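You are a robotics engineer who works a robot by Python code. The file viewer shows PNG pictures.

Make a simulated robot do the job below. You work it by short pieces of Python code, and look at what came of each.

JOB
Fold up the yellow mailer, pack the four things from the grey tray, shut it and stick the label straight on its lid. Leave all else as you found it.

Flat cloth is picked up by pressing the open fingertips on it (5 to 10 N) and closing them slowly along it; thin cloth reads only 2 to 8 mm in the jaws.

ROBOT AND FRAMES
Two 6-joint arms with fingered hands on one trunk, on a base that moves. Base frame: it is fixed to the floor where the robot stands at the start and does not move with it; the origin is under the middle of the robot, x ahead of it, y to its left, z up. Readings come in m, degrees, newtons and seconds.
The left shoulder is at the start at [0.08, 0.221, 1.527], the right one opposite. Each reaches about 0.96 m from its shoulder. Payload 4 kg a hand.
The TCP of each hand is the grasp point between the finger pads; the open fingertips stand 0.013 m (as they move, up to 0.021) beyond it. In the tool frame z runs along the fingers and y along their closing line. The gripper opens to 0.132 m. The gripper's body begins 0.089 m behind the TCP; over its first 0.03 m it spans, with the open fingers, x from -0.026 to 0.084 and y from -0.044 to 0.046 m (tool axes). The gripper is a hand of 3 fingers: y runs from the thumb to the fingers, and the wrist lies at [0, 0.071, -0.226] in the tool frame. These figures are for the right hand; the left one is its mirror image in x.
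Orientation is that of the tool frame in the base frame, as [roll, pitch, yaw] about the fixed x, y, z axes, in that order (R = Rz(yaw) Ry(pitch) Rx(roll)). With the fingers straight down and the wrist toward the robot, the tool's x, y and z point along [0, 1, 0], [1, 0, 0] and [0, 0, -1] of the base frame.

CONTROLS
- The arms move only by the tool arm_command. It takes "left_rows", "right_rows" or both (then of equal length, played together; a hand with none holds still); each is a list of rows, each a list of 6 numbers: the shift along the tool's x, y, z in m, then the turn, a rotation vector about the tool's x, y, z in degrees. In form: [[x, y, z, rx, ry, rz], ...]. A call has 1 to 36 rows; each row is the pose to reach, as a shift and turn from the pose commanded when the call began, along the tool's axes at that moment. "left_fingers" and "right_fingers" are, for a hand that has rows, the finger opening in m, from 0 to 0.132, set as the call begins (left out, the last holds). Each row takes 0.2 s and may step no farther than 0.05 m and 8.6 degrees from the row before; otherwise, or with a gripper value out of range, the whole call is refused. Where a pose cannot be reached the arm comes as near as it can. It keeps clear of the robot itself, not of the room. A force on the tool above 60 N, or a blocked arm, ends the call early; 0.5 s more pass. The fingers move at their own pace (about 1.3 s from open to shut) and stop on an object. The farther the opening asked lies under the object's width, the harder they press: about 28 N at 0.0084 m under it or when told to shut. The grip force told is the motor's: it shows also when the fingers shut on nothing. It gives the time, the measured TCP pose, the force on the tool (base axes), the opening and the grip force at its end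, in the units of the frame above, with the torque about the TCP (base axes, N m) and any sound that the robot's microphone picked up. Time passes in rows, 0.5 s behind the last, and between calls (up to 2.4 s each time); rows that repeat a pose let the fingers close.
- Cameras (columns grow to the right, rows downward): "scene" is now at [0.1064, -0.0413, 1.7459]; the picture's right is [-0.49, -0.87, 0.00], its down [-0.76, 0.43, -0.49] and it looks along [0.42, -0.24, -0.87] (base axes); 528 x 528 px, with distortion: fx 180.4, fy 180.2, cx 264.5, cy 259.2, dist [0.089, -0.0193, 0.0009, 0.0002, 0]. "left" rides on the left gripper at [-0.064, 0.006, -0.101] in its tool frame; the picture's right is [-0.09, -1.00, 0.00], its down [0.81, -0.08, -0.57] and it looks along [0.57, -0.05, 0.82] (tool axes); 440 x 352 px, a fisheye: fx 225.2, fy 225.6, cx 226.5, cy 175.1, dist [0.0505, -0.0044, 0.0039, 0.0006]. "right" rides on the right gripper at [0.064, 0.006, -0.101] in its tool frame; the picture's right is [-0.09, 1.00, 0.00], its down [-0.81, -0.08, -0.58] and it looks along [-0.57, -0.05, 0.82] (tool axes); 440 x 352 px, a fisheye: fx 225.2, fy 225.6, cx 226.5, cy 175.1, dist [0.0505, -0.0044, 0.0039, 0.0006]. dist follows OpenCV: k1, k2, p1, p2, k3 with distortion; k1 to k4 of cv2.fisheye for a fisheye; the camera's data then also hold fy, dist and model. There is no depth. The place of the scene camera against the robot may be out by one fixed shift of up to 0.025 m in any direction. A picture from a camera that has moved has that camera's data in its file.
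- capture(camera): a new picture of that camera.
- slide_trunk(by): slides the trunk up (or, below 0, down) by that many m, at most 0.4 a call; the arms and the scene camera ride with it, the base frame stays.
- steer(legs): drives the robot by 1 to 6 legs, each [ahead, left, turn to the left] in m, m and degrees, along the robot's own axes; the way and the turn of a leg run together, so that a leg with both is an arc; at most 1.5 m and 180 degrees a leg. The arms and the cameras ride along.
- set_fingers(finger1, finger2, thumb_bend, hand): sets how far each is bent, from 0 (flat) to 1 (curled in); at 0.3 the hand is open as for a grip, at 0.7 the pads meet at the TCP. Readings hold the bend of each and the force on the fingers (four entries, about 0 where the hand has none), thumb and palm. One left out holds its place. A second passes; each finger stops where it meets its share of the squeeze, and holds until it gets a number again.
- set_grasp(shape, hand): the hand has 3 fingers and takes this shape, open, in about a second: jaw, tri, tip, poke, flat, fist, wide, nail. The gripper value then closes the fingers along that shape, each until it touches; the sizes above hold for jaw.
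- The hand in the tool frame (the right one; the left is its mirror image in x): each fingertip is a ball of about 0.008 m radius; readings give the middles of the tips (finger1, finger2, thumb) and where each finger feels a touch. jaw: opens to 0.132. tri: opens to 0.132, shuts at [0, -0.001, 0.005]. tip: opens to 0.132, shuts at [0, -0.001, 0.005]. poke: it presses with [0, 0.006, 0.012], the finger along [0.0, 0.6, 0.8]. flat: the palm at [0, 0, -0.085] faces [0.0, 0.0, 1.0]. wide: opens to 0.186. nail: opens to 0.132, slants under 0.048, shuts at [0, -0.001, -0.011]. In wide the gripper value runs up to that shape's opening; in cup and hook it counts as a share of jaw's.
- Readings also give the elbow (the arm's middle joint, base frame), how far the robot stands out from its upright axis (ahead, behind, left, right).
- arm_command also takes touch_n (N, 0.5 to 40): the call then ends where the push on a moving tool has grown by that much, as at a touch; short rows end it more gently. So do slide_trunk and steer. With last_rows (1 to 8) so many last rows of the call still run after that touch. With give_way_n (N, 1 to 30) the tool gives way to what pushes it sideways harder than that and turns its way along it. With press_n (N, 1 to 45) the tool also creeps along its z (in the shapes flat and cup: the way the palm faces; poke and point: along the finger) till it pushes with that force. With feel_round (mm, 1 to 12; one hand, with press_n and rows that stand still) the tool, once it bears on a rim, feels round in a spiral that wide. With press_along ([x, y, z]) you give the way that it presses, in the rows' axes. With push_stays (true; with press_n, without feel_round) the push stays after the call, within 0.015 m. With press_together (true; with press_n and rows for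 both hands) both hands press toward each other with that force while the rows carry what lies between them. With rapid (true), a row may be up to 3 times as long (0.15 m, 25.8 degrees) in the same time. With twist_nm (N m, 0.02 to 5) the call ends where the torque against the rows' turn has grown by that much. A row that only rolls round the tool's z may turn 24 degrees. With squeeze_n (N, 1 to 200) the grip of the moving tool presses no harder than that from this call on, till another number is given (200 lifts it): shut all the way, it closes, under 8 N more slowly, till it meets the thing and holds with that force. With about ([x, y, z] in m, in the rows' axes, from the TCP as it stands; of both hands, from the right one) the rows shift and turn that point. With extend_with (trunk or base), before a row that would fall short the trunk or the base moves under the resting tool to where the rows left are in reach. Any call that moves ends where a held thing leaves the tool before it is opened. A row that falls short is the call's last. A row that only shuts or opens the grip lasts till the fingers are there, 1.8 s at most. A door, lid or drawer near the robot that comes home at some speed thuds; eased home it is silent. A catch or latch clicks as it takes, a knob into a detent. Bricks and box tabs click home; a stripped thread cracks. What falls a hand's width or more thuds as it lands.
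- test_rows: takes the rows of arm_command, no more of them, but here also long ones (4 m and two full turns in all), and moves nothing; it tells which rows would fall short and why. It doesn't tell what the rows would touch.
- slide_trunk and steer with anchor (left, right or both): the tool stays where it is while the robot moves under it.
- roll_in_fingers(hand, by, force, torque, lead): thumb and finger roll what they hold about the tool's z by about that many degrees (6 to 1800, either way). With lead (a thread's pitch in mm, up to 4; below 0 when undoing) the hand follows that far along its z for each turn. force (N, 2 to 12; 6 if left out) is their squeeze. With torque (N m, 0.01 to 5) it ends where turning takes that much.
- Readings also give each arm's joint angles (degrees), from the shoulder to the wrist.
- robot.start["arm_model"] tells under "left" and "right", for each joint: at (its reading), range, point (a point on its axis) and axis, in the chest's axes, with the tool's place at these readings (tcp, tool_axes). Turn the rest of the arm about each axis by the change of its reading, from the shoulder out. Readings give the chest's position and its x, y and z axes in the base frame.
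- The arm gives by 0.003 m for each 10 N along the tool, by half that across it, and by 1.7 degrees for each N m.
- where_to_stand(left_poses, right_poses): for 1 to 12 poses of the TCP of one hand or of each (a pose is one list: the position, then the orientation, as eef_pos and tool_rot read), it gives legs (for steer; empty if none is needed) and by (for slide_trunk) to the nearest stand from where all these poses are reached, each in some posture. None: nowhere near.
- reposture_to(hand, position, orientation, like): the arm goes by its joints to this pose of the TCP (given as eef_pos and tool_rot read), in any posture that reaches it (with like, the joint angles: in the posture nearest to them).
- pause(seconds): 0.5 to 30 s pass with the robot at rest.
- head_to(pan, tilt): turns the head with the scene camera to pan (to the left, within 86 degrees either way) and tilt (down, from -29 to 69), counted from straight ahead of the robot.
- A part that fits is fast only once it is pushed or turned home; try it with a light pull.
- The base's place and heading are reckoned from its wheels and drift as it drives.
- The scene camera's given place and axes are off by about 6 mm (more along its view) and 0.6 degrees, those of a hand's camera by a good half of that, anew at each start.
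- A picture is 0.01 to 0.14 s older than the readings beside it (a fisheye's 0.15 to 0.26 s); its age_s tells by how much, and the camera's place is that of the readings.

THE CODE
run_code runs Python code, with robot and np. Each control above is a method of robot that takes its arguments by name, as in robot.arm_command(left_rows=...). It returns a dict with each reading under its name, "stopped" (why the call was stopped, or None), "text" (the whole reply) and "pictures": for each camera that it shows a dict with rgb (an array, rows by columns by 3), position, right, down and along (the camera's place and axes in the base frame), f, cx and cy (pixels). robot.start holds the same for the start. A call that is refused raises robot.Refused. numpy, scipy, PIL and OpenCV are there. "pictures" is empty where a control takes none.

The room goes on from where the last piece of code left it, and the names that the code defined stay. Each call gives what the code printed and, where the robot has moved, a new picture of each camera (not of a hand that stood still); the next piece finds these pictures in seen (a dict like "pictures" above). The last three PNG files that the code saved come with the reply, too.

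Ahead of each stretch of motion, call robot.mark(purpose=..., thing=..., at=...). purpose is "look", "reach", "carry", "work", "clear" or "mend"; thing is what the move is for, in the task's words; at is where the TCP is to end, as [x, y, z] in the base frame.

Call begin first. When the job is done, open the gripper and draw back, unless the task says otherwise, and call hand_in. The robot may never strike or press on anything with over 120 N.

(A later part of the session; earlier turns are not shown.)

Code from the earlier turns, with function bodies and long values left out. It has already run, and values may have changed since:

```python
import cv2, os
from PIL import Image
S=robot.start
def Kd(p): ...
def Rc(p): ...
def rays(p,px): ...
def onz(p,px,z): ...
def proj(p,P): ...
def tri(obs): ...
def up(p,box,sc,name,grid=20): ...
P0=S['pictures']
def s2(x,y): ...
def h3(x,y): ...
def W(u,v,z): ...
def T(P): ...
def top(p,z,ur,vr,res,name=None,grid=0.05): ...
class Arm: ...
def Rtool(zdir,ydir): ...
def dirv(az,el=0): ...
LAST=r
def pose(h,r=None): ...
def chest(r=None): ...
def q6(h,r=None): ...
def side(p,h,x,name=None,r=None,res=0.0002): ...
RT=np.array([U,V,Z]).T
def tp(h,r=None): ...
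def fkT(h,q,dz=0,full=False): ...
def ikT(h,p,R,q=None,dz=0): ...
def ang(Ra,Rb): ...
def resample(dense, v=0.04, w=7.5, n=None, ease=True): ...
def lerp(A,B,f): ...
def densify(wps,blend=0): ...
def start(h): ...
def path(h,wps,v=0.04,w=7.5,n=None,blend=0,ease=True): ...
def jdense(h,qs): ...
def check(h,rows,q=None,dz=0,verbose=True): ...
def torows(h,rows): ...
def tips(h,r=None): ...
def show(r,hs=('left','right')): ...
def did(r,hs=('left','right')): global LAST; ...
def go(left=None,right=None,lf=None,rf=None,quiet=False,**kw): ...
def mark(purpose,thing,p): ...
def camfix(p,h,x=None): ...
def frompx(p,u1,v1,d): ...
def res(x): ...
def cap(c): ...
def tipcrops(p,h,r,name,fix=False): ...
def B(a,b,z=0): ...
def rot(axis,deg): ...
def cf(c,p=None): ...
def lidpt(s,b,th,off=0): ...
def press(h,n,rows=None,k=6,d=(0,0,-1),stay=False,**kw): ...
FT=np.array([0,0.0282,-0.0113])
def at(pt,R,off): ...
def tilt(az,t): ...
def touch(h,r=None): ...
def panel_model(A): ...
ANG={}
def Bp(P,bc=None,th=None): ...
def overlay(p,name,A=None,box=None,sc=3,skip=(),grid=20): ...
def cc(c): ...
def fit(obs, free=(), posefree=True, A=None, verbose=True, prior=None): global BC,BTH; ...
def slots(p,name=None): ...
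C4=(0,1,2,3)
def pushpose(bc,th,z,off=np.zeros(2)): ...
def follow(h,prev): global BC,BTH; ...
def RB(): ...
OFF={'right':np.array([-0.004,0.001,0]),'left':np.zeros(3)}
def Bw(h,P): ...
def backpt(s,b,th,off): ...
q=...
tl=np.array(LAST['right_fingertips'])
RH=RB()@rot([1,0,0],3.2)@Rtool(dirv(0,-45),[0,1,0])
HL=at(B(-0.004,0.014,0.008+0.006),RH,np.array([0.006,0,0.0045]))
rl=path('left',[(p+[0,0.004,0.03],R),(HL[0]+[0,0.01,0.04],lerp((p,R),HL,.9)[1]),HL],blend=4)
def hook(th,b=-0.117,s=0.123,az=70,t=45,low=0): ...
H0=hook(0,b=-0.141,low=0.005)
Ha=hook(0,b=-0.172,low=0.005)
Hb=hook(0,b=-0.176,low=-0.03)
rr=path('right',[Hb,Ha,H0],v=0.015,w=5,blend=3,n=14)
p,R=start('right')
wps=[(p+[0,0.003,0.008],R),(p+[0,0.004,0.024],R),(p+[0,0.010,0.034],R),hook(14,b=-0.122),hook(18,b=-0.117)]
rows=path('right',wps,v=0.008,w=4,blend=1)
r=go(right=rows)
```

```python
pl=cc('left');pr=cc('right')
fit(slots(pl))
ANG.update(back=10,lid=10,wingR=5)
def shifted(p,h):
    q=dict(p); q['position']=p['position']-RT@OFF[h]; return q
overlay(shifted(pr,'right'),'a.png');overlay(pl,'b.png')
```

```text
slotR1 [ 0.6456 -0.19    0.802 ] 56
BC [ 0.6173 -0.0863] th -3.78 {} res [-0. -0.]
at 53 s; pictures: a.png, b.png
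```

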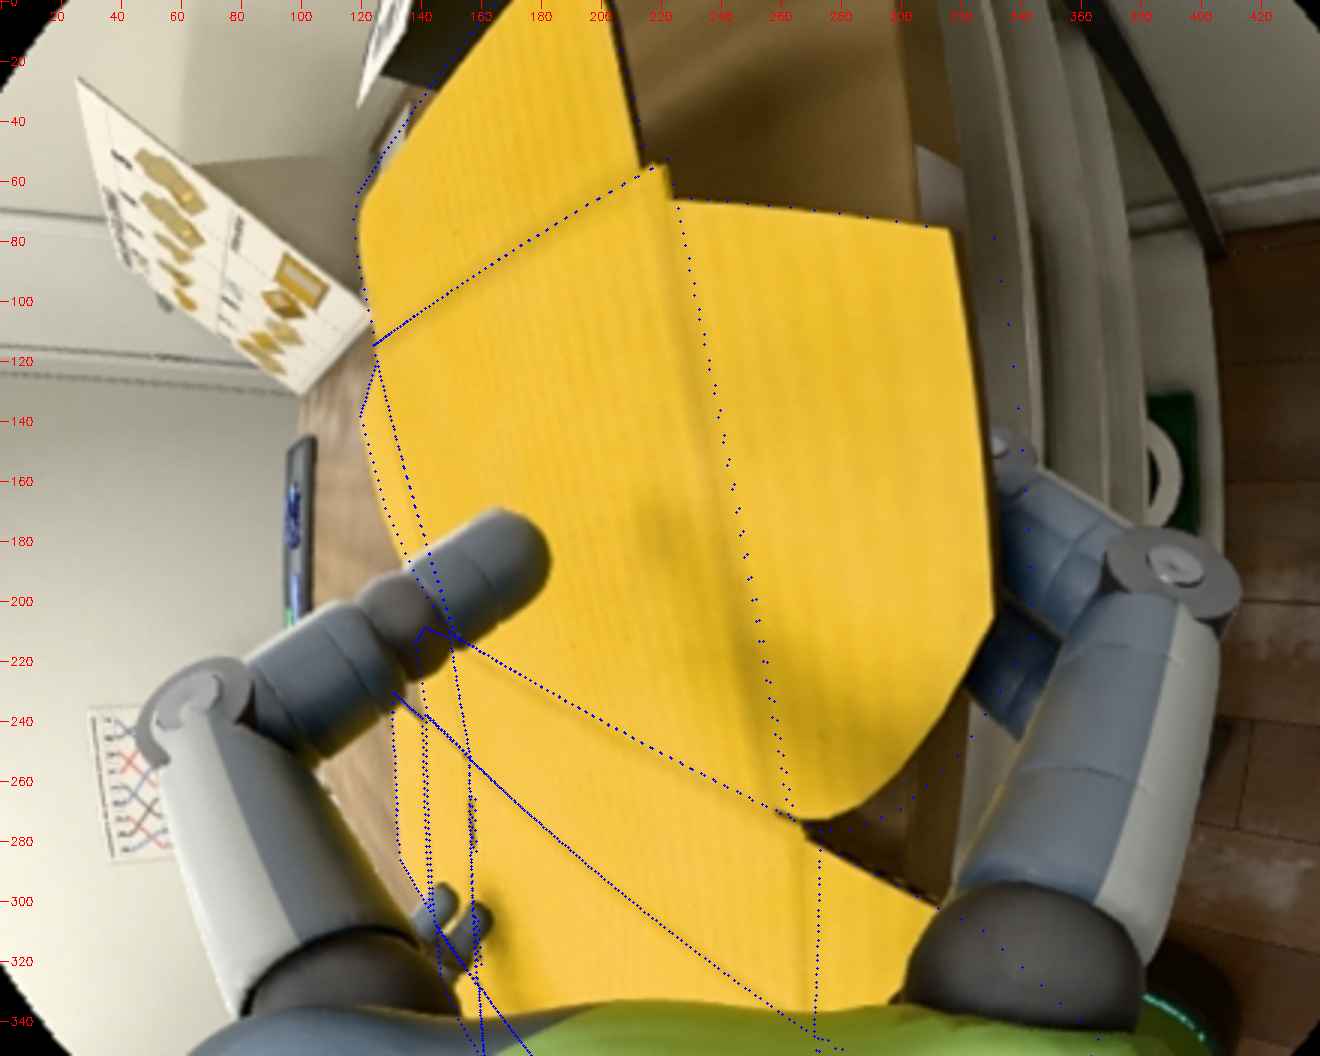

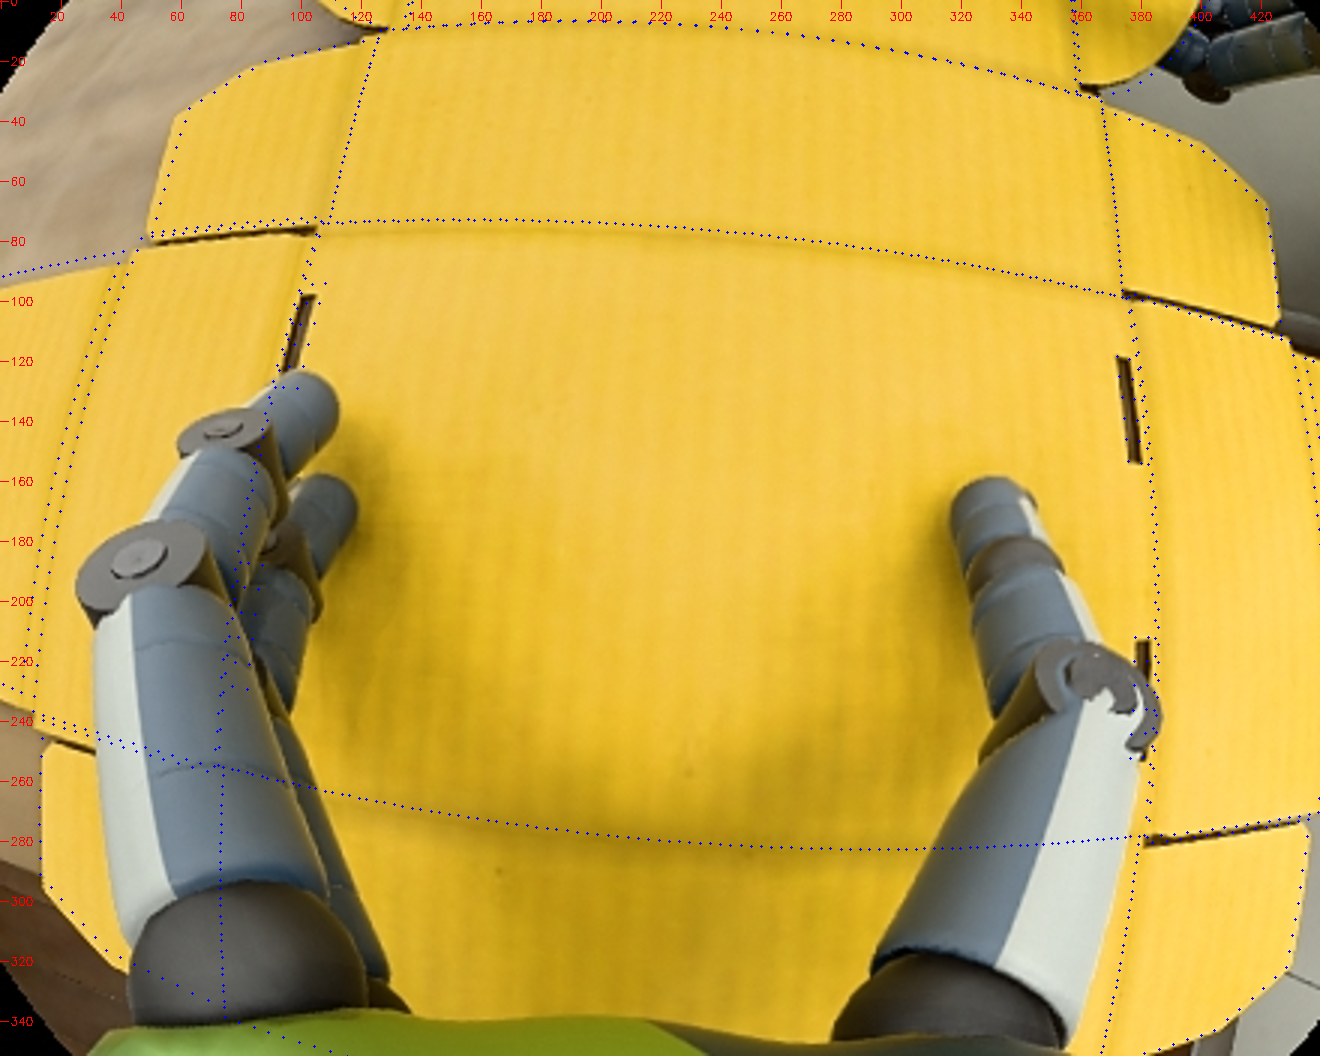

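```python
BC=np.array([0.6178,-0.0854]);BTH=np.radians(-2.45); prs=shifted(pr,'right')
fit([(pl,'slotR1',C4,h3(1129,410)),(pl,'bearL',2,h3(174,117)),(pl,'bearL',3,h3(252,67)),(pl,'bearR',2,h3(1268,206)),(pl,'bearR',3,h3(1202,144)),(pl,'fearL',2,h3(44,889)),(pl,'fearR',2,h3(1291,965)),
(prs,'wingR',6,h3(949,229)),(prs,'wingR',5,h3(995,617)),(prs,'lid',2,h3(664,164)),(prs,'back',2,h3(803,827))],free=('back','lid','wingR'))
```

```text
BC [ 0.6163 -0.0856] th -2.75 {'back': 12.1, 'lid': 5.4, 'wingR': 7.4} res [-1.1 -1.5  0.4  0.1 -0.6  0.1 -1.8 -1.7 -0.8 -0.6  0.2  0.4  0.  -1.6  1.  -0.4  0.1  1.9  0.   0.5 -0.2  0.5]
at 53 s; pictures: none, as the robot has not moved
```

```python
mark('work','back wall and lid of the yellow mailer',hook(110)[0])
r=press('left',20,k=3,stay=True)
rows=path('right',[hook(22,b=-0.111)]+[hook(t,b=-0.107) for t in range(28,57,7)],v=0.012,w=5)
r=go(right=rows); print(touch('right'),r['left_wrist_force'],tp('left')[0])
```

```text
t 54.7 stopped: None
  > left joints allow a turn about the tool's z of: [290.0, -40.0]
  left p [ 0.6147 -0.0717  0.8191] z [ 0.72  0.   -0.69] y [0.05 1.   0.06] F [-1.9  0.7 19.8] w 0.1196 ff [0.0, 11.2, 0.1, 0.0, 8.5, 0.0] q [-25.  -6. 110.  25. -54.  89.]
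     tips [[0.6292, -0.0062, 0.828], [0.6138, -0.0027, 0.8106], [0.6148, -0.1408, 0.8121]]
t 57.2 stopped: None
  > right joints allow a turn about the tool's z of: [100.0, -240.0]
  right p [ 0.7539 -0.1719  0.9101] z [ 0.72  0.63 -0.28] y [ 0.35 -0.68 -0.64] F [ 1.3 -2.2 -4. ] w 0.0399 ff [1.5, 3.1, 0.0, 0.1, 0.0, 0.1] q [  6.  16.  74. 102. -78.  42.]
     tips [[0.7625, -0.2016, 0.904], [0.7492, -0.1929, 0.8852], [0.7352, -0.1601, 0.9321]]
[([0.7431, -0.2424, 0.8993], [0.0119, 0.0513, -0.0493]), ([0.7445, -0.193, 0.8899], [-0.0122, 0.0241, -0.0145]), None] [-1.5, 1.8, 19.1] [ 0.6149 -0.0718  0.819 ]
at 57 s; pictures: scene, right, left
```

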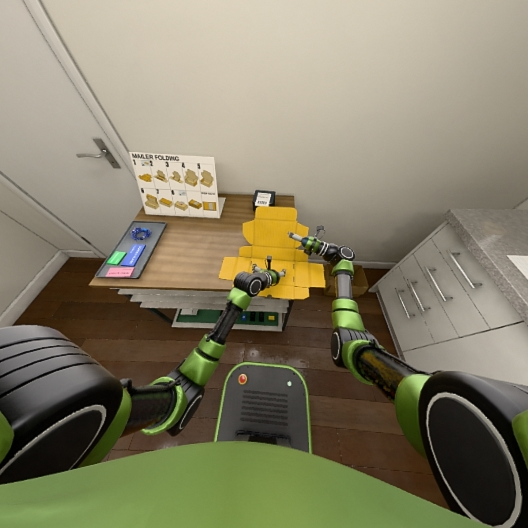

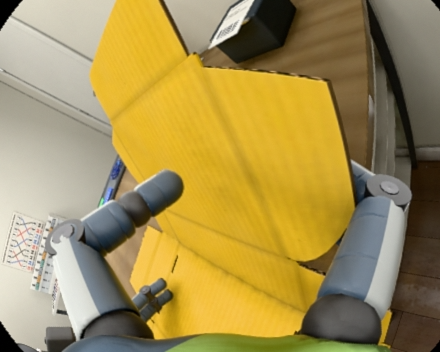

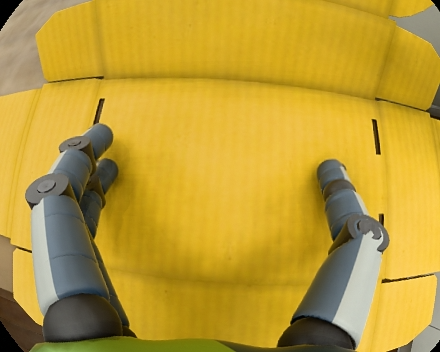

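```python
pl=cc('left');pr=cc('right');prs=shifted(pr,'right')
ANG.update(back=50,lid=10,wingR=7)
overlay(prs,'a.png');overlay(pl,'b.png')
```

```text
at 57 s; pictures: a.png, b.png
```

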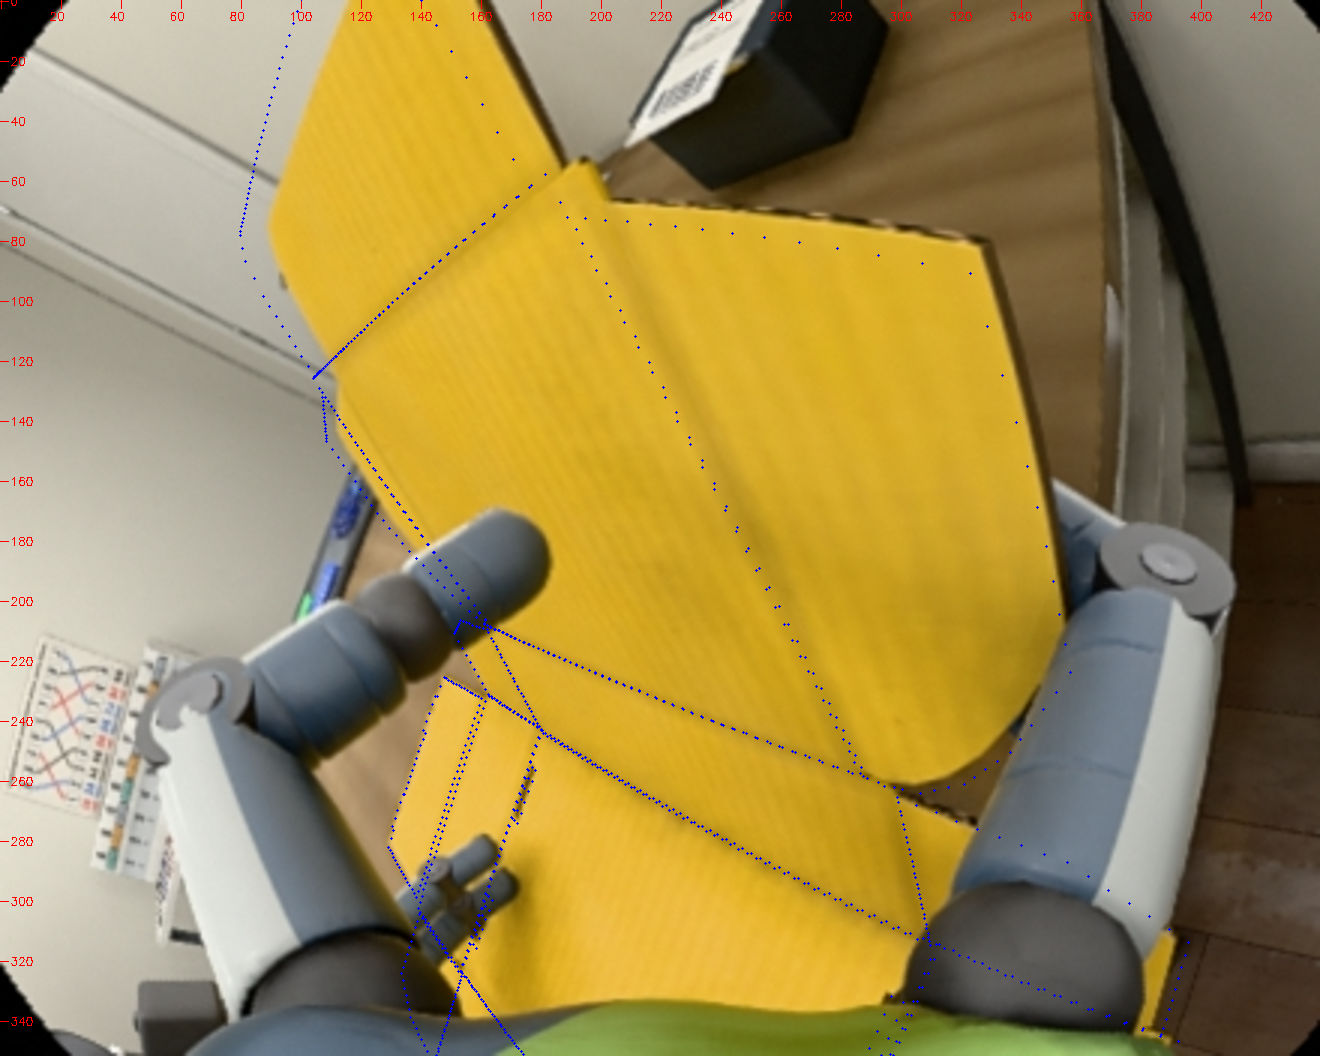

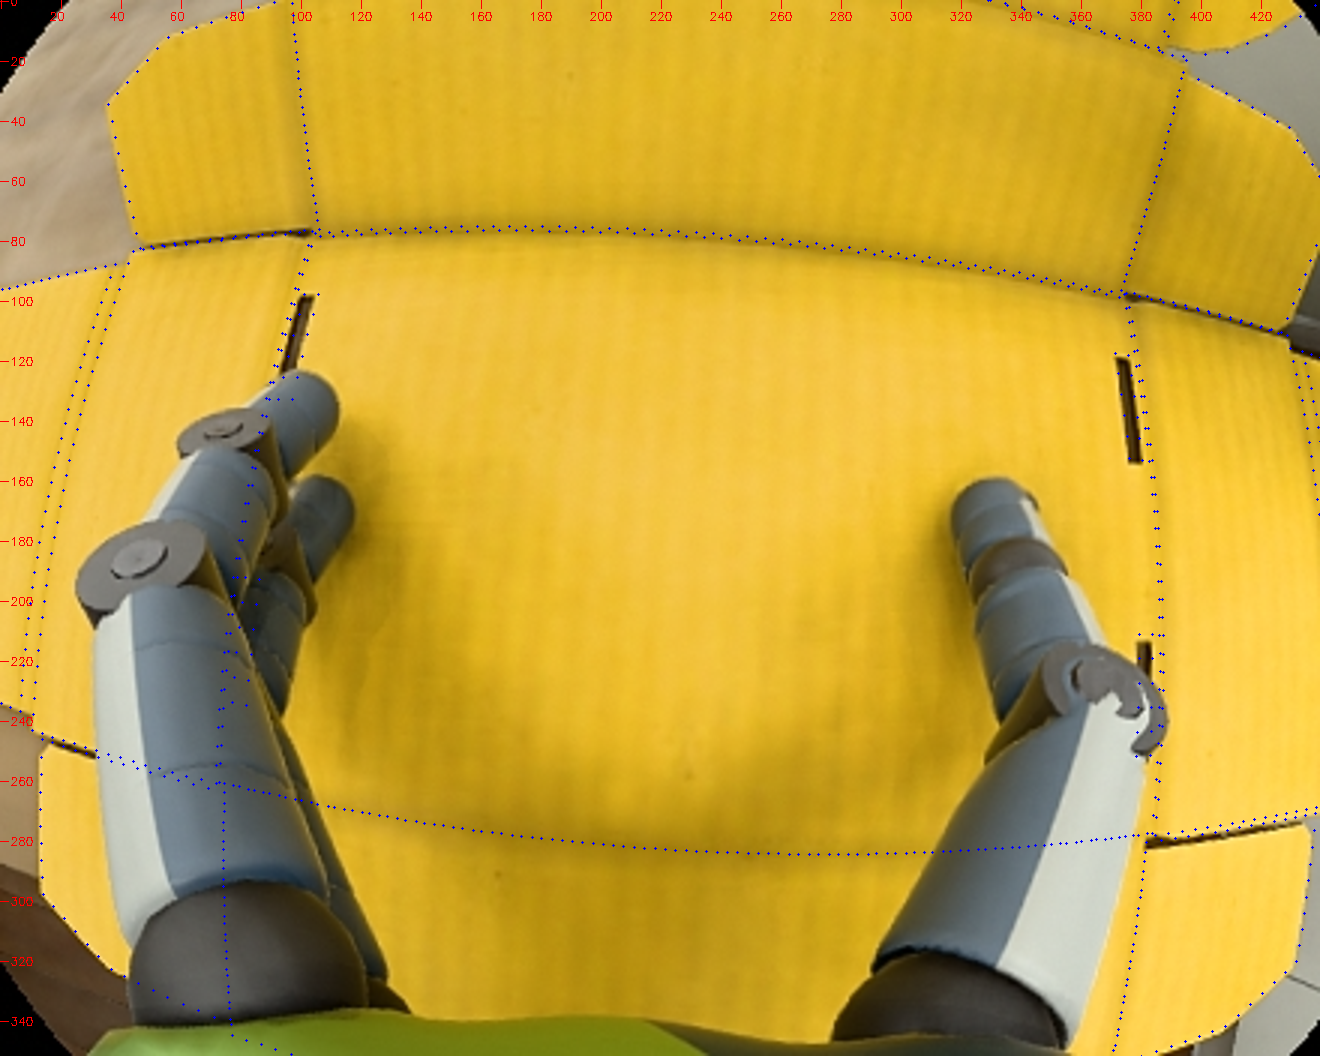

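```python
rows=path('right',[hook(t,b=-0.112,s=0.125) for t in range(63,113,7)],v=0.016,w=6); check('right',rows)
r=go(right=rows); print(touch('right'),r['left_wrist_force'],tp('left')[0])
```

```text
right rows 10 err 0.0000 margin 25 jump 5 q end [  9.  -1.  89. 109. -90.  11.]
t 60.0 stopped: None
  > right joints allow a turn about the tool's z of: [90.0, -180.0]
  right p [ 0.6303 -0.1712  0.9322] z [0.77 0.63 0.11] y [ 0.62 -0.69 -0.37] F [2.1 0.  0.2] w 0.0399 ff [0.0, 2.0, 0.1, 0.0, 0.2, 0.0] q [  9.  -1.  89. 108. -90.  11.]
     tips [[0.6418, -0.2018, 0.9317], [0.6372, -0.193, 0.9097], [0.6032, -0.1591, 0.9416]]
[None, ([0.6275, -0.2276, 0.8955], [-0.0148, 0.0507, -0.0417]), None] [-1.2, 1.7, 18.8] [ 0.615  -0.0718  0.819 ]
at 60 s; pictures: scene, right
```

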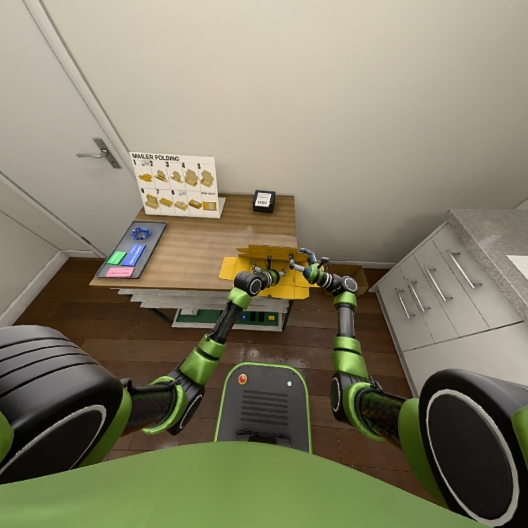

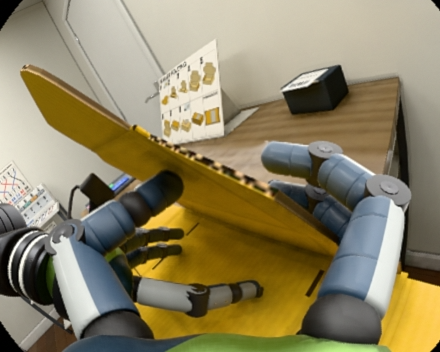

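```python
pl=cc('left');pr=cc('right');prs=shifted(pr,'right')
ANG.update(back=107,lid=8,wingR=9)
overlay(prs,'a.png');overlay(pl,'b.png')
```

```text
at 60 s; pictures: a.png, b.png
```

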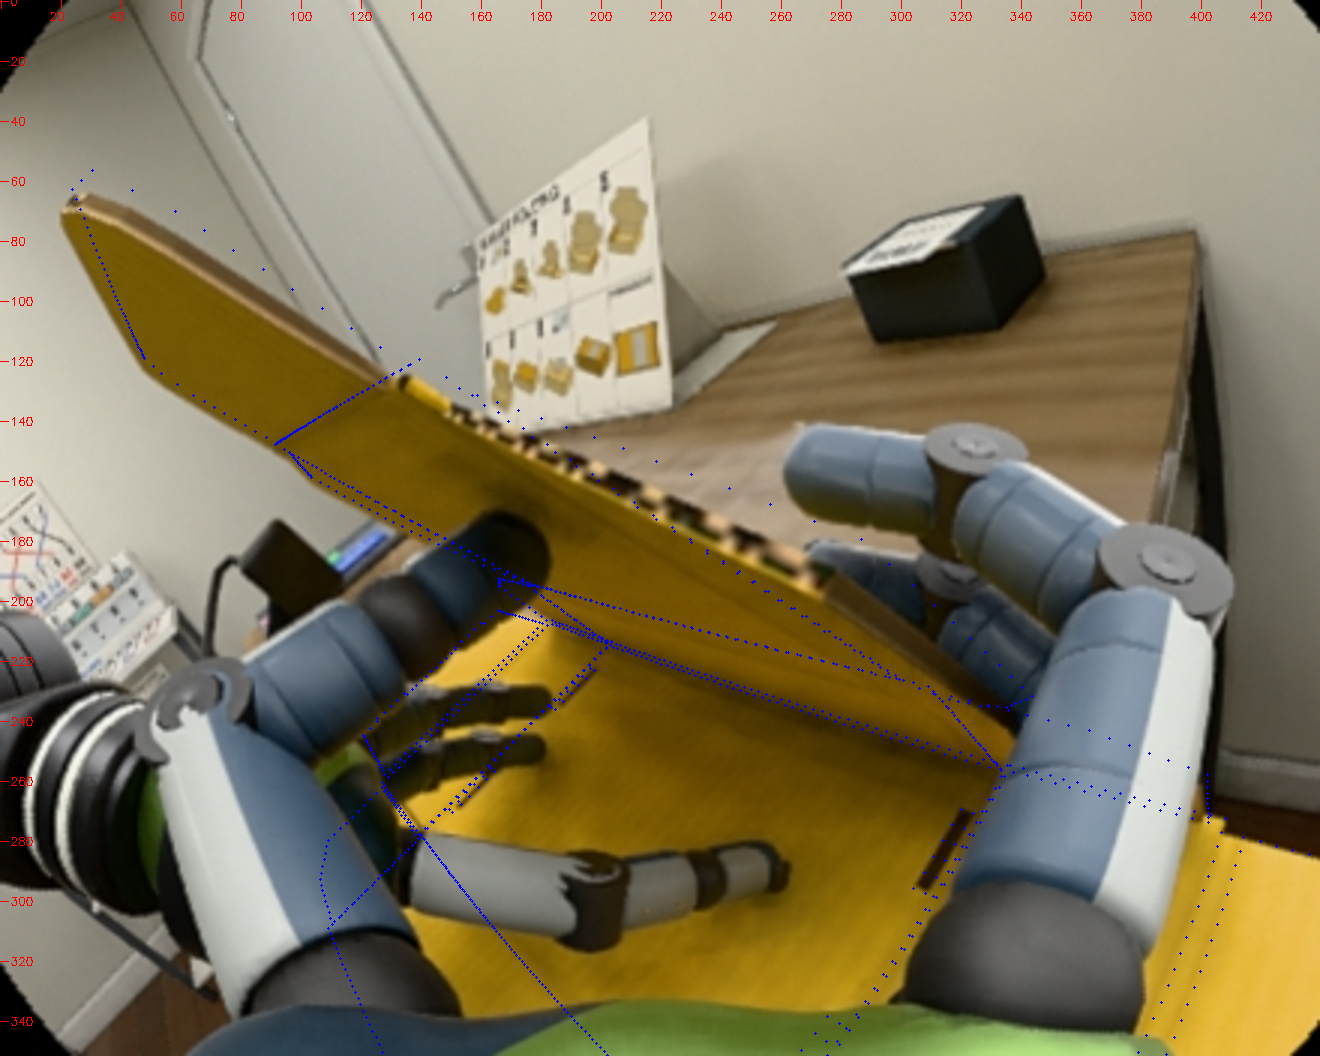

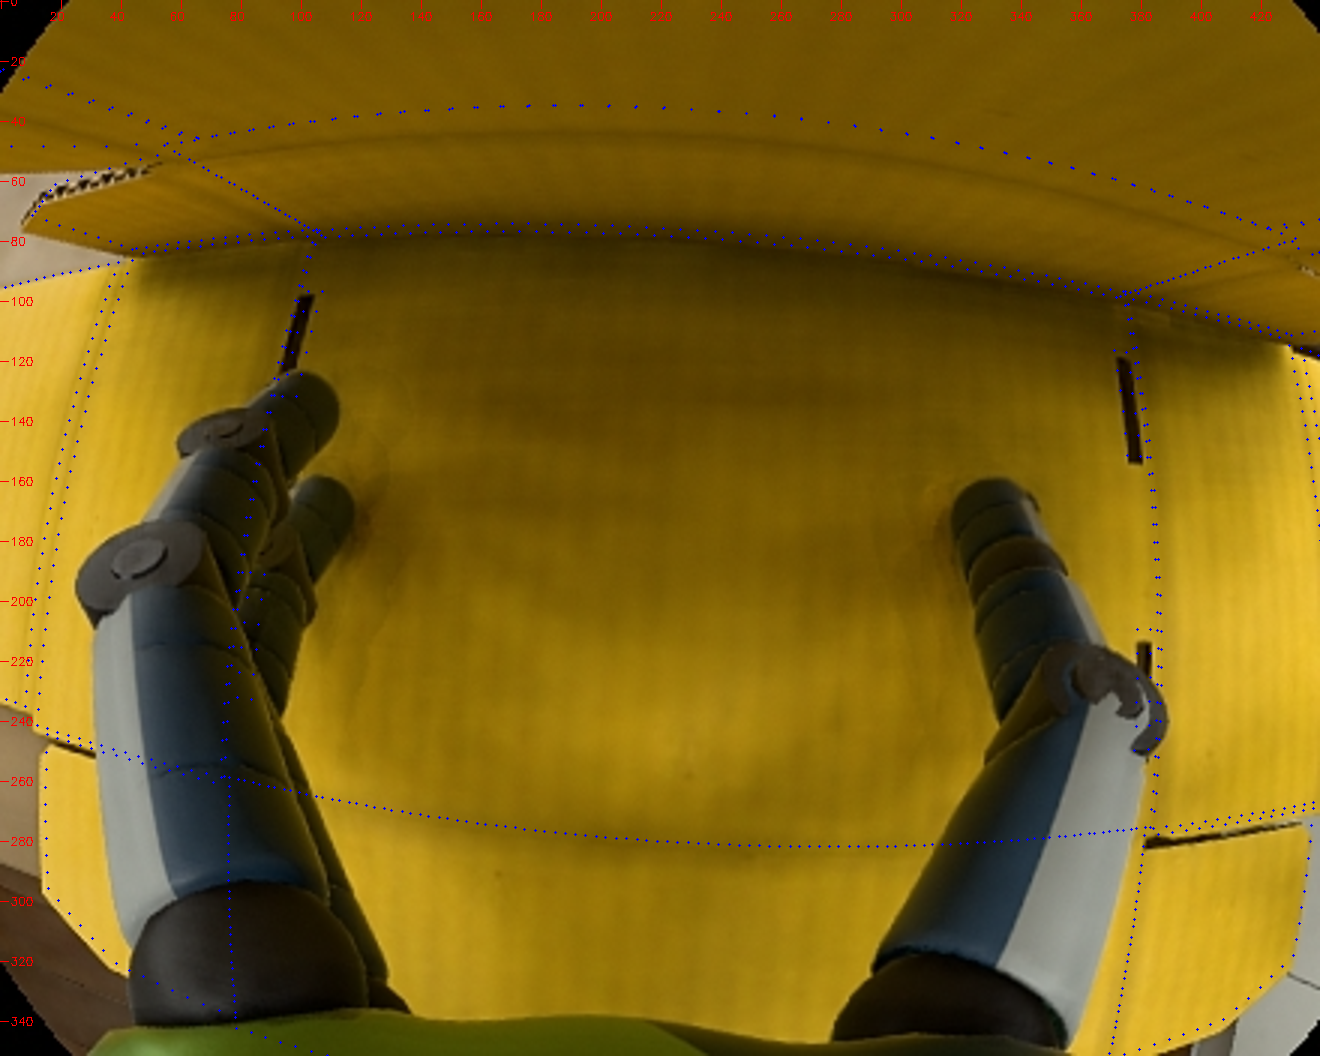

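```python
fit([(pl,'bearL',2,h3(22,227)),(prs,'lid',2,h3(402,388)),(prs,'wingR',6,h3(822,594)),(prs,'flap',5,h3(145,372))],free=('back','lid','wingR'),posefree=False)
rows=path('right',[hook(t,b=-0.118,s=0.125) for t in (104,96,88)],v=0.016,w=6)
r=go(right=rows); print(touch('right'))
```

```text
BC [ 0.6163 -0.0856] th -2.75 {'back': 111.4, 'lid': 3.1, 'wingR': 10.4} res [ 2.9  0.9 -0.3 -1.5  3.7  2.  -2.4 -1.7]
t 62.2 stopped: None
  > right joints allow a turn about the tool's z of: [110.0, -210.0]
  right p [ 0.6867 -0.1805  0.9401] z [ 0.78  0.62 -0.06] y [ 0.52 -0.69 -0.5 ] F [ 0.4  0.  -0.4] w 0.0398 ff [0.1, 0.9, 0.0, 0.1, 0.0, 0.1] q [  9.   6.  86. 106. -84.  27.]
     tips [[0.6975, -0.2111, 0.9366], [0.6882, -0.202, 0.9163], [0.6625, -0.1683, 0.9555]]
[None, ([0.6814, -0.202, 0.9166], [-0.0143, 0.024, -0.0162]), None]
at 62 s; pictures: scene, right
```

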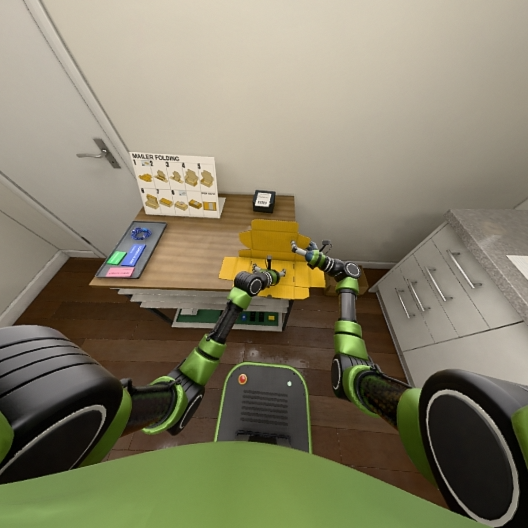

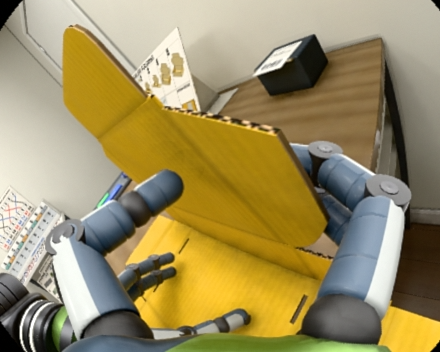

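```python
pl=cc('left');pr=cc('right');prs=shifted(pr,'right')
ANG.update(back=92,lid=0,wingR=3)
overlay(prs,'a.png');overlay(pl,'b.png')
```

```text
at 62 s; pictures: a.png, b.png
```

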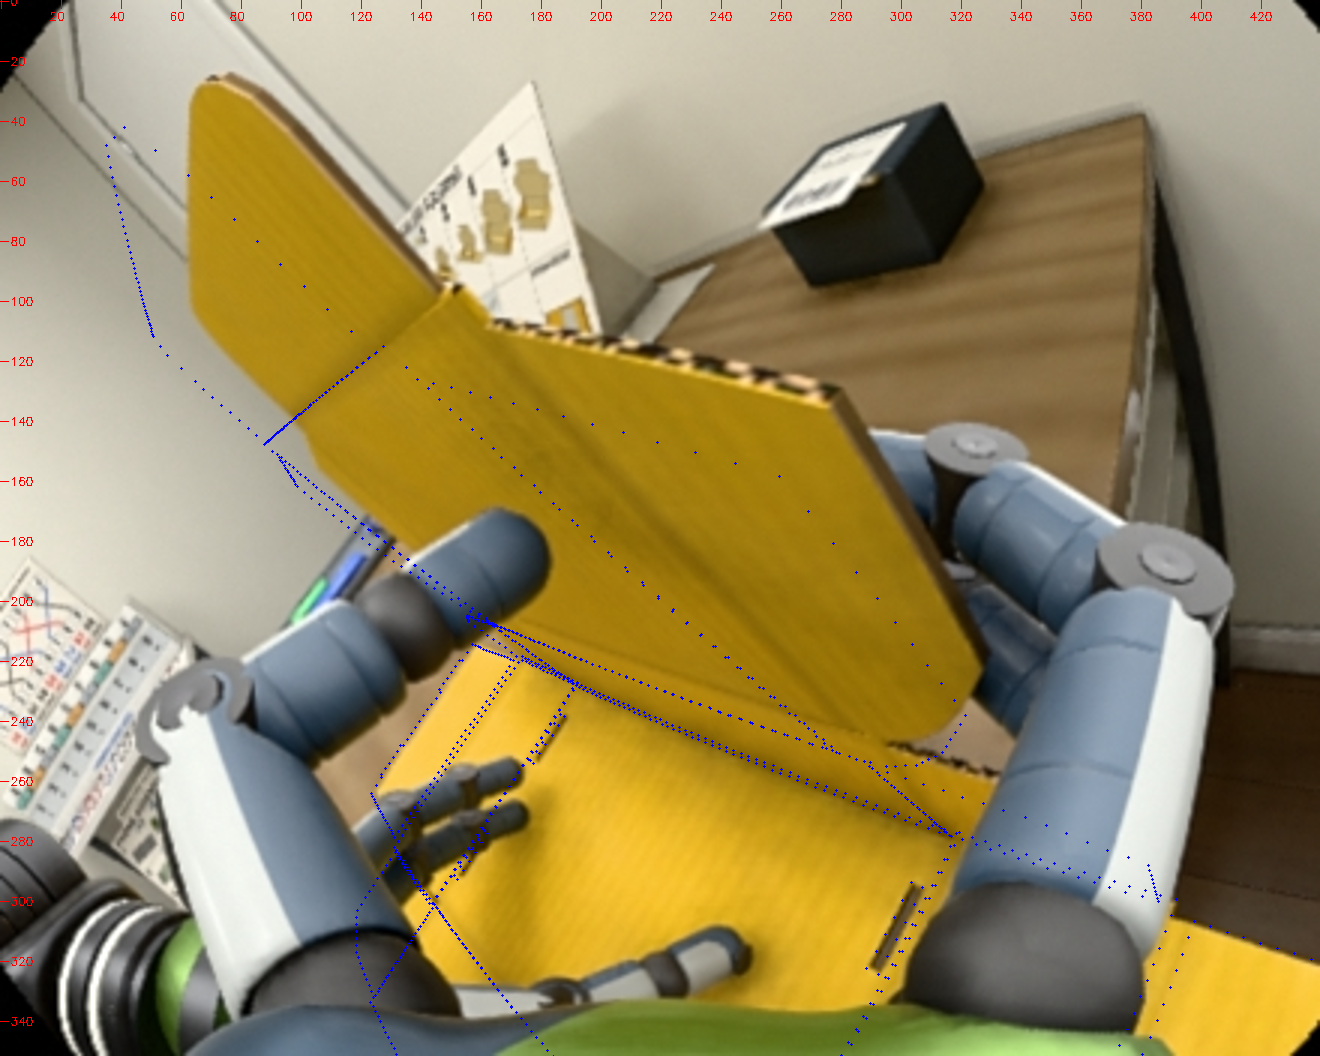

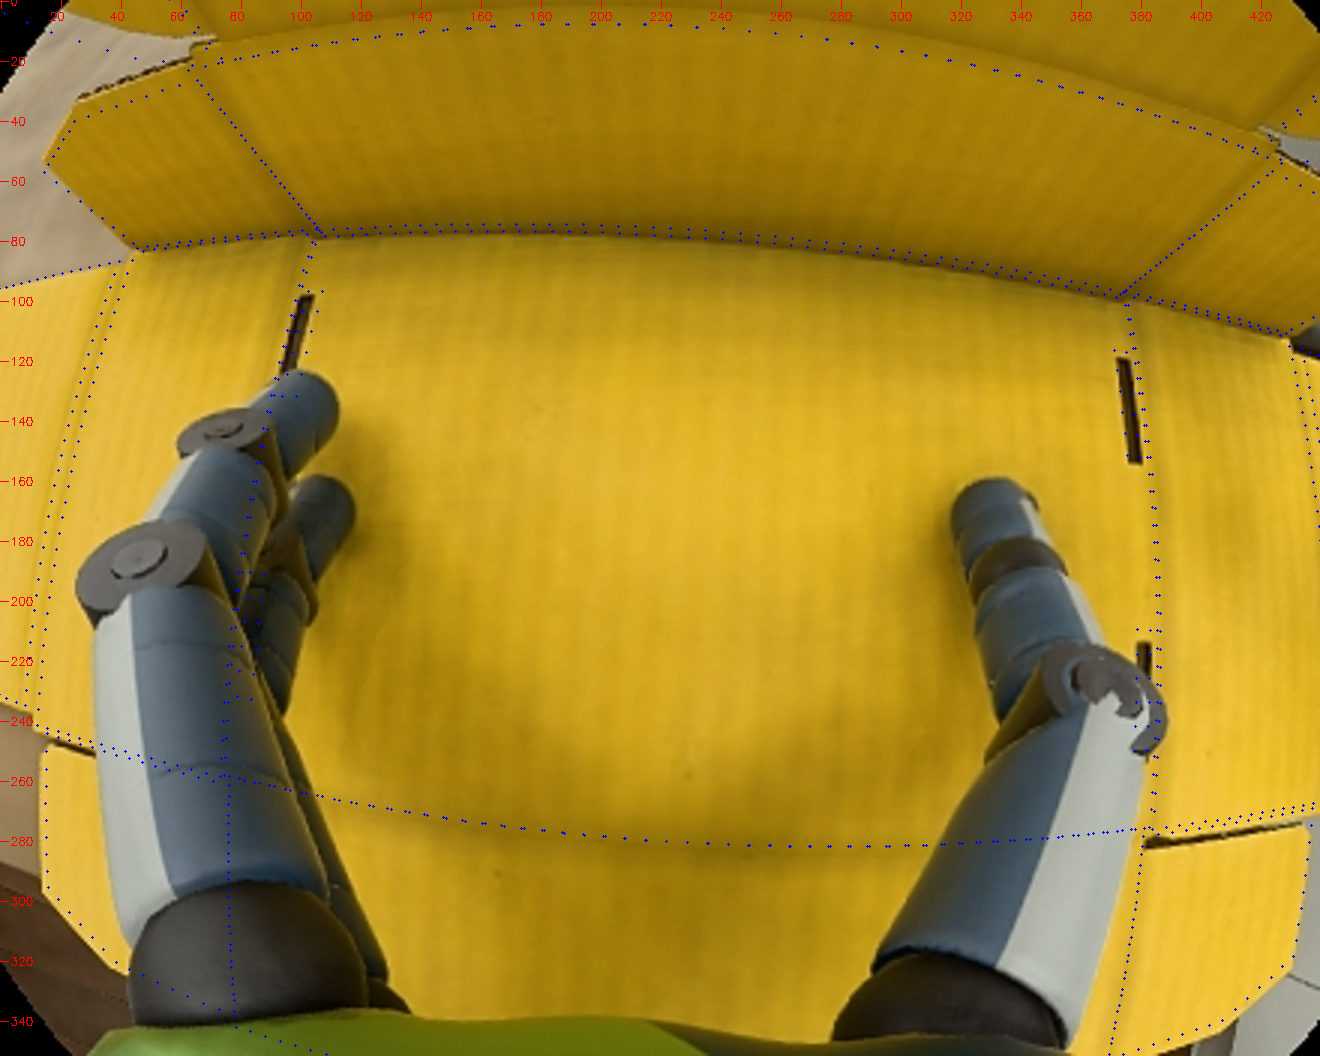

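```python
fit([(pl,'bearL',2,h3(43,160)),(pl,'bearL',3,h3(79,101)),(prs,'lid',2,h3(455,292)),(prs,'wingR',6,h3(832,404)),(prs,'wingR',5,h3(980,668)),(prs,'back',2,h3(888,748))],free=('back','lid','wingR'),posefree=False)
rows=path('right',[hook(t,b=-0.118,s=0.125) for t in (80,72)],v=0.016,w=6)
r=go(right=rows+[rows[-1]]*2); print(touch('right'),r.get('right_mean force'))
```

```text
BC [ 0.6163 -0.0856] th -2.75 {'back': 87.0, 'lid': 1.7, 'wingR': 5.3} res [ 2.5 -0.1  1.6  1.  -3.4 -2.6 -3.1 -2.5  0.7  0.6 -4.5 -2.6]
t 63.4 stopped: None
  > right joints allow a turn about the tool's z of: [110.0, -230.0]
  right p [ 0.7222 -0.1821  0.9273] z [ 0.76  0.63 -0.17] y [ 0.44 -0.68 -0.58] F [ 0.7  0.2 -1.3] w 0.0398 ff [0.1, 0.5, 0.0, 0.0, 0.1, 0.1] q [  8.  11.  81. 104. -82.  35.]
     tips [[0.7326, -0.2126, 0.922], [0.7202, -0.2035, 0.9034], [0.7004, -0.1703, 0.9462]]
[None, ([0.7142, -0.2031, 0.907], [-0.0124, 0.0226, -0.0158]), None] [1.28, -0.58, -0.42]
at 63 s; pictures: scene, right
```

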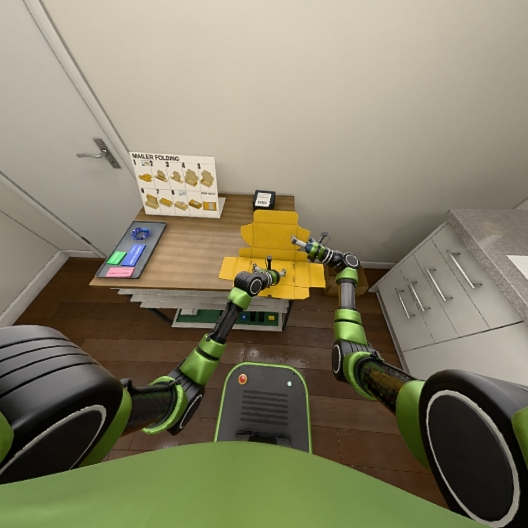

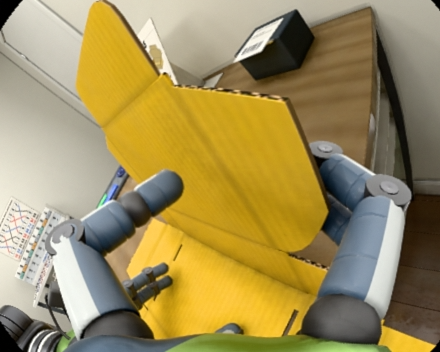

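```python
def toolpt(h,px,x,p,r):
    t,R=pose(h,r); q=camfix(p,h); o=R.T@(q['position']-t); v=R.T@rays(q,[px])[0]; return (o+v*(x-o[0])/v[0])[1:].round(4)
for xx in (0.020,0.022):
  print('jaw132 R',[toolpt('right',h3(*a),xx,P0['right'],S) for a in ((1140,556),(1092,430))],toolpt('right',h3(240,676),xx-0.011,P0['right'],S))
  print('jaw132 L',[toolpt('left',h3(*a),-xx,P0['left'],S) for a in ((158,553),(216,427))],toolpt('left',h3(1085,680),-xx+0.011,P0['left'],S))
  print('jaw119 L',[toolpt('left',h3(*a),-xx,P0['left'],S) for a in ((139,559),(224,430))],toolpt('left',h3(1108,686),-xx+0.011,P0['left'],S))
  print('jaw95 L',[toolpt('left',h3(*a),-xx,P0['left'],S) for a in ((146,556),(262,426))],toolpt('left',h3(1116,688),-xx+0.011,P0['left'],S))
  print('nail R',[toolpt('right',h3(*a),xx,P0['right'],S) for a in ((1167,562),(975,445))],toolpt('right',h3(188,702),xx-0.011,P0['right'],S))
up(cap('scene')[0],(215,195,385,320),7,'a.png')
```

```text
jaw132 R [array([ 0.059 , -0.0478]), array([ 0.0695, -0.0165])] [-0.0594 -0.0468]
jaw132 L [array([ 0.0584, -0.0484]), array([ 0.0693, -0.0177])] [-0.059  -0.0471]
jaw119 L [array([ 0.0604, -0.0499]), array([ 0.0672, -0.0185])] [-0.0624 -0.0483]
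jaw95 L [array([ 0.0598, -0.0492]), array([ 0.061 , -0.0167])] [-0.0637 -0.0487]
nail R [array([ 0.0621, -0.0495]), array([ 0.0478, -0.0193])] [-0.0664 -0.0521]
jaw132 R [array([ 0.0569, -0.0502]), array([ 0.0669, -0.0202])] [-0.057  -0.0487]
jaw132 L [array([ 0.0559, -0.0507]), array([ 0.0663, -0.0212])] [-0.0569 -0.049 ]
jaw119 L [array([ 0.0578, -0.0521]), array([ 0.0643, -0.022 ])] [-0.0602 -0.0501]
jaw95 L [array([ 0.0572, -0.0514]), array([ 0.0584, -0.0203])] [-0.0614 -0.0505]
nail R [array([ 0.0598, -0.0517]), array([ 0.0461, -0.0228])] [-0.0638 -0.0538]
at 63 s; pictures: a.png
```

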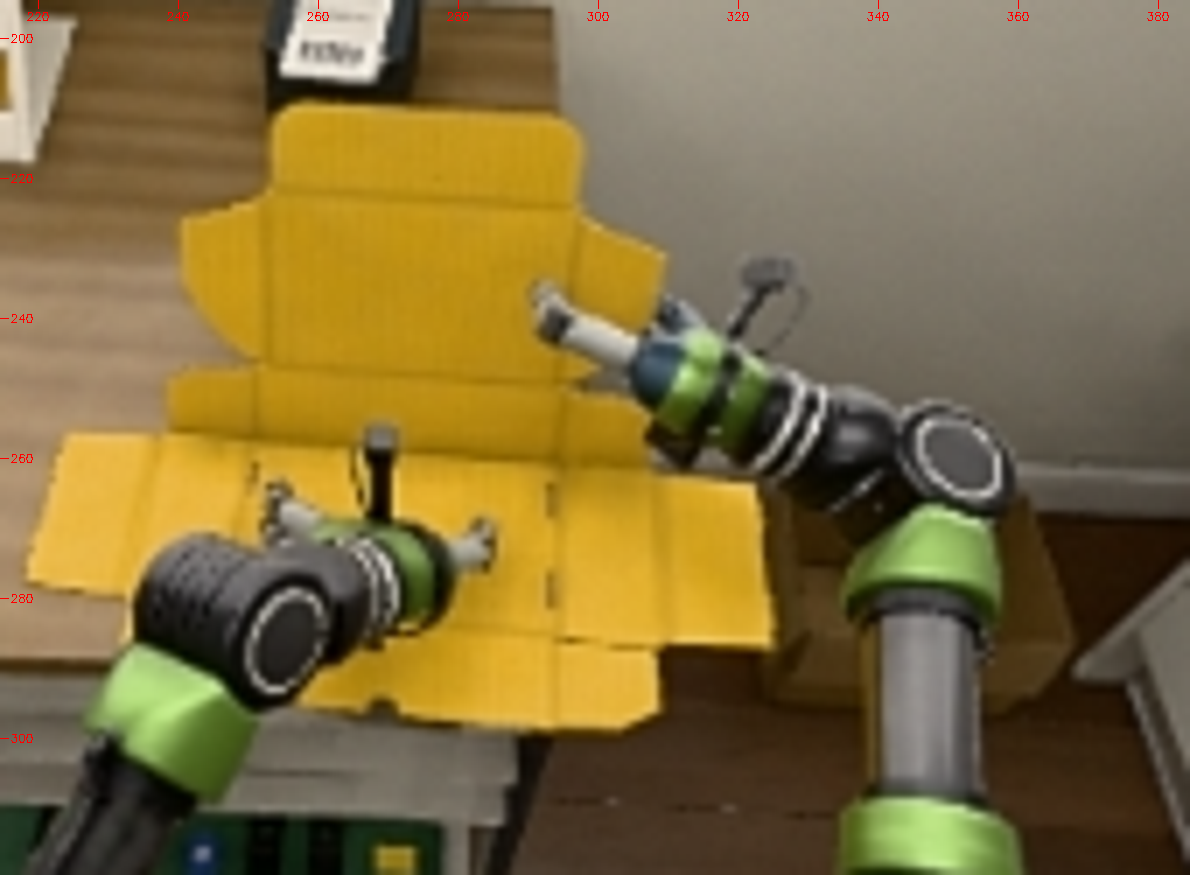

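```python
from scipy.optimize import brentq
def digit(tip,thumb):
    s=-1 if thumb else 1; b=np.array([0.029,-0.0875]); t=np.array([s*tip[1],tip[2]]); d=np.linalg.norm(t-b)
    Ls,cp=((0.049,0.0535),(0,1)) if thumb else ((0.049,0.0325,0.0235),(0,1,1.38 if tip[2]>-0.005 or abs(tip[1])>0.06 else 1.57))
    ch=lambda f,a0:np.cumsum([[L*np.sin(a0-c*f),L*np.cos(a0-c*f)] for L,c in zip(Ls,cp)],0)
    g=lambda f:np.linalg.norm(ch(f,0)[-1])-d
    f=brentq(g,0,2.0) if g(0)>0 else 0
    e=ch(f,0)[-1]; a0=np.arctan2(*(t-b))-np.arctan2(*e)
    J=np.vstack([b,b+ch(f,a0)]); J[-1]=t
    return np.c_[np.full(len(J),tip[0]),s*J[:,0],J[:,1]]
def tipsfor(w,shape='jaw'):
    y=w/2+0.0083
    if shape=='nail' and w<0.049: z=-0.0115
    else: z=float(np.interp(y,[0,0.075,0.088,0.102],[0.005,0.005,-0.0035,-0.012]))
    return np.array([[0.012,y,z],[-0.012,y,z],[0,-y-0.0005,z-0.001]])
def handsph(h,tp3):
    S_=[]
    for i,t in enumerate(tp3):
        J=digit(t,i==2); nm=('f1','f2','th')[i]
        for k,(a,b) in enumerate(zip(J[:-1],J[1:])):
            n=int(np.linalg.norm(b-a)/0.006)+1
            for f in np.linspace(0,1,n+1)[:-1]: S_.append((nm+('p' if k==0 else 'm'),a+(b-a)*f,(0.0095 if k==0 else 0.0088)+(0.001 if i==2 and k==0 else 0)))
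        S_.append((nm+'t',J[-1],0.008))
    for y in (-0.02,0,0.02):
        for z in (-0.112,-0.125): S_.append(('palm',np.array([0,y,z]),0.028))
    m=1 if h=='right' else -1
    for f in np.linspace(0,1,6): S_.append(('wrist',np.array([0,0.0,-0.142])*(1-f)+f*np.array([0,0.0707,-0.2255]),0.036+0.016*f*f))
    S_.append(('cam',np.array([m*0.068,0.006,-0.108]),0.02))
    for x in (0.03,0.045): S_.append(('cam',np.array([m*x,0.006,-0.125]),0.012))
    return [s[0] for s in S_],np.array([s[1] for s in S_]),np.array([s[2] for s in S_])
def worldsph(h,P,tp3,q=None):
    n,c,r=handsph(h,tp3); c=P[0]+c@P[1].T
    if q is not None:
        pts=fkT(h,q,full=True)[2]; e,w=pts[2],pts[4]
        ex=np.array([w+(e-w)*f for f in np.linspace(0.15,1,8)]); n=n+['fore']*8; c=np.vstack([c,ex]); r=np.r_[r,[0.045]*7+[0.06]]
    return n,c,r
def polydist(P,c):
    nrm=np.cross(P[1]-P[0],P[2]-P[0])
    if np.linalg.norm(nrm)<1e-9: nrm=np.cross(P[1]-P[0],P[3]-P[0])
    nrm/=np.linalg.norm(nrm); e1=(P[1]-P[0])/np.linalg.norm(P[1]-P[0]); e2=np.cross(nrm,e1)
    Q=np.c_[(P-P[0])@e1,(P-P[0])@e2]; C=np.c_[(c-P[0])@e1,(c-P[0])@e2]; hgt=(c-P[0])@nrm
    A_=Q;B_=np.roll(Q,-1,0);D=B_-A_
    t=np.clip(((C[:,None]-A_)*D).sum(-1)/((D*D).sum(-1)+1e-12),0,1); de=np.linalg.norm(C[:,None]-(A_+t[...,None]*D),axis=-1).min(1)
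    cr=((A_[:,1]>C[:,None,1])!=(B_[:,1]>C[:,None,1]))&(C[:,None,0]<A_[:,0]+(C[:,None,1]-A_[:,1])*D[:,0]/(D[:,1]+1e-12))
    de[cr.sum(1)%2==1]=0
    return np.hypot(de,hgt)
TABLE=[0.514,1.2,-0.212,0.705]
def clear(h,P,tp3,A=None,q=None,other=None,lim=0.006,skip=()):
    n,c,r=worldsph(h,P,tp3,q); out={}
    def note(k,d):
        for nm in set(n):
            m=min(d[i] for i in range(len(n)) if n[i]==nm)
            if m<lim: out[nm+'-'+k]=round(m*1000)
    for k,Pn in panel_model(ANG if A is None else A).items():
        if k.startswith('slot') or k in skip: continue
        note(k,polydist(Bp(Pn)+OFF[h],c)-r-0.0012)
    if 'table' not in skip:
        d=np.maximum(np.maximum(np.array([TABLE[0],TABLE[2],0.77])-c,c-np.array([TABLE[1],TABLE[3],0.7995])),0); note('table',np.linalg.norm(d,axis=1)-r)
    if other is not None:
        n2,c2,r2=other; D=np.linalg.norm(c[:,None]-c2,axis=-1)-r[:,None]-r2; i,j=np.unravel_index(D.argmin(),D.shape)
        if D[i,j]<0.03: out['OTHER %s-%s'%(n[i],n2[j])]=round(D[i,j]*1000)
    return out
def cur(h): return worldsph(h,tp(h),np.array(LAST[h+'_fingertips']),q6(h))
def drawsph(p,S_,name,box=None,sc=3):
    im=up(p,box,sc,name,0); box=box or (0,0)
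    for n,c,r in S_:
        for ci,ri in zip(c,r):
            X=RT@ci; d=np.linalg.norm(X-p['position'])
            if (X-p['position'])@p['along']<0.02 or d<ri*1.3: continue
            e=proj(p,X)[0]; a=np.cross(X-p['position'],[0.3,0.2,1]);a/=np.linalg.norm(a); rr=np.linalg.norm(proj(p,X+a*ri)[0]-e)
            cv2.circle(im,(int((e[0]-box[0]+.5)*sc),int((e[1]-box[1]+.5)*sc)),int(rr*sc),(255,0,0),1)
    Image.fromarray(im).save(name)
ps=cap('scene')[0]; ps=dict(ps); ps['position']=ps['position']-RT@np.array([0.018,0.012,0])
drawsph(ps,[cur('left'),cur('right')],'a.png',(200,195,385,340),7)
drawsph(cc('right'),[cur('left'),cur('right')],'b.png')
ANG.update(back=71,lid=1,wingR=3); print(clear('right',tp('right'),np.array(LAST['right_fingertips']),other=cur('left')))
```

```text
{'f2m-wingR': 5, 'f2t-wingR': 4}
at 63 s; pictures: a.png, b.png
```

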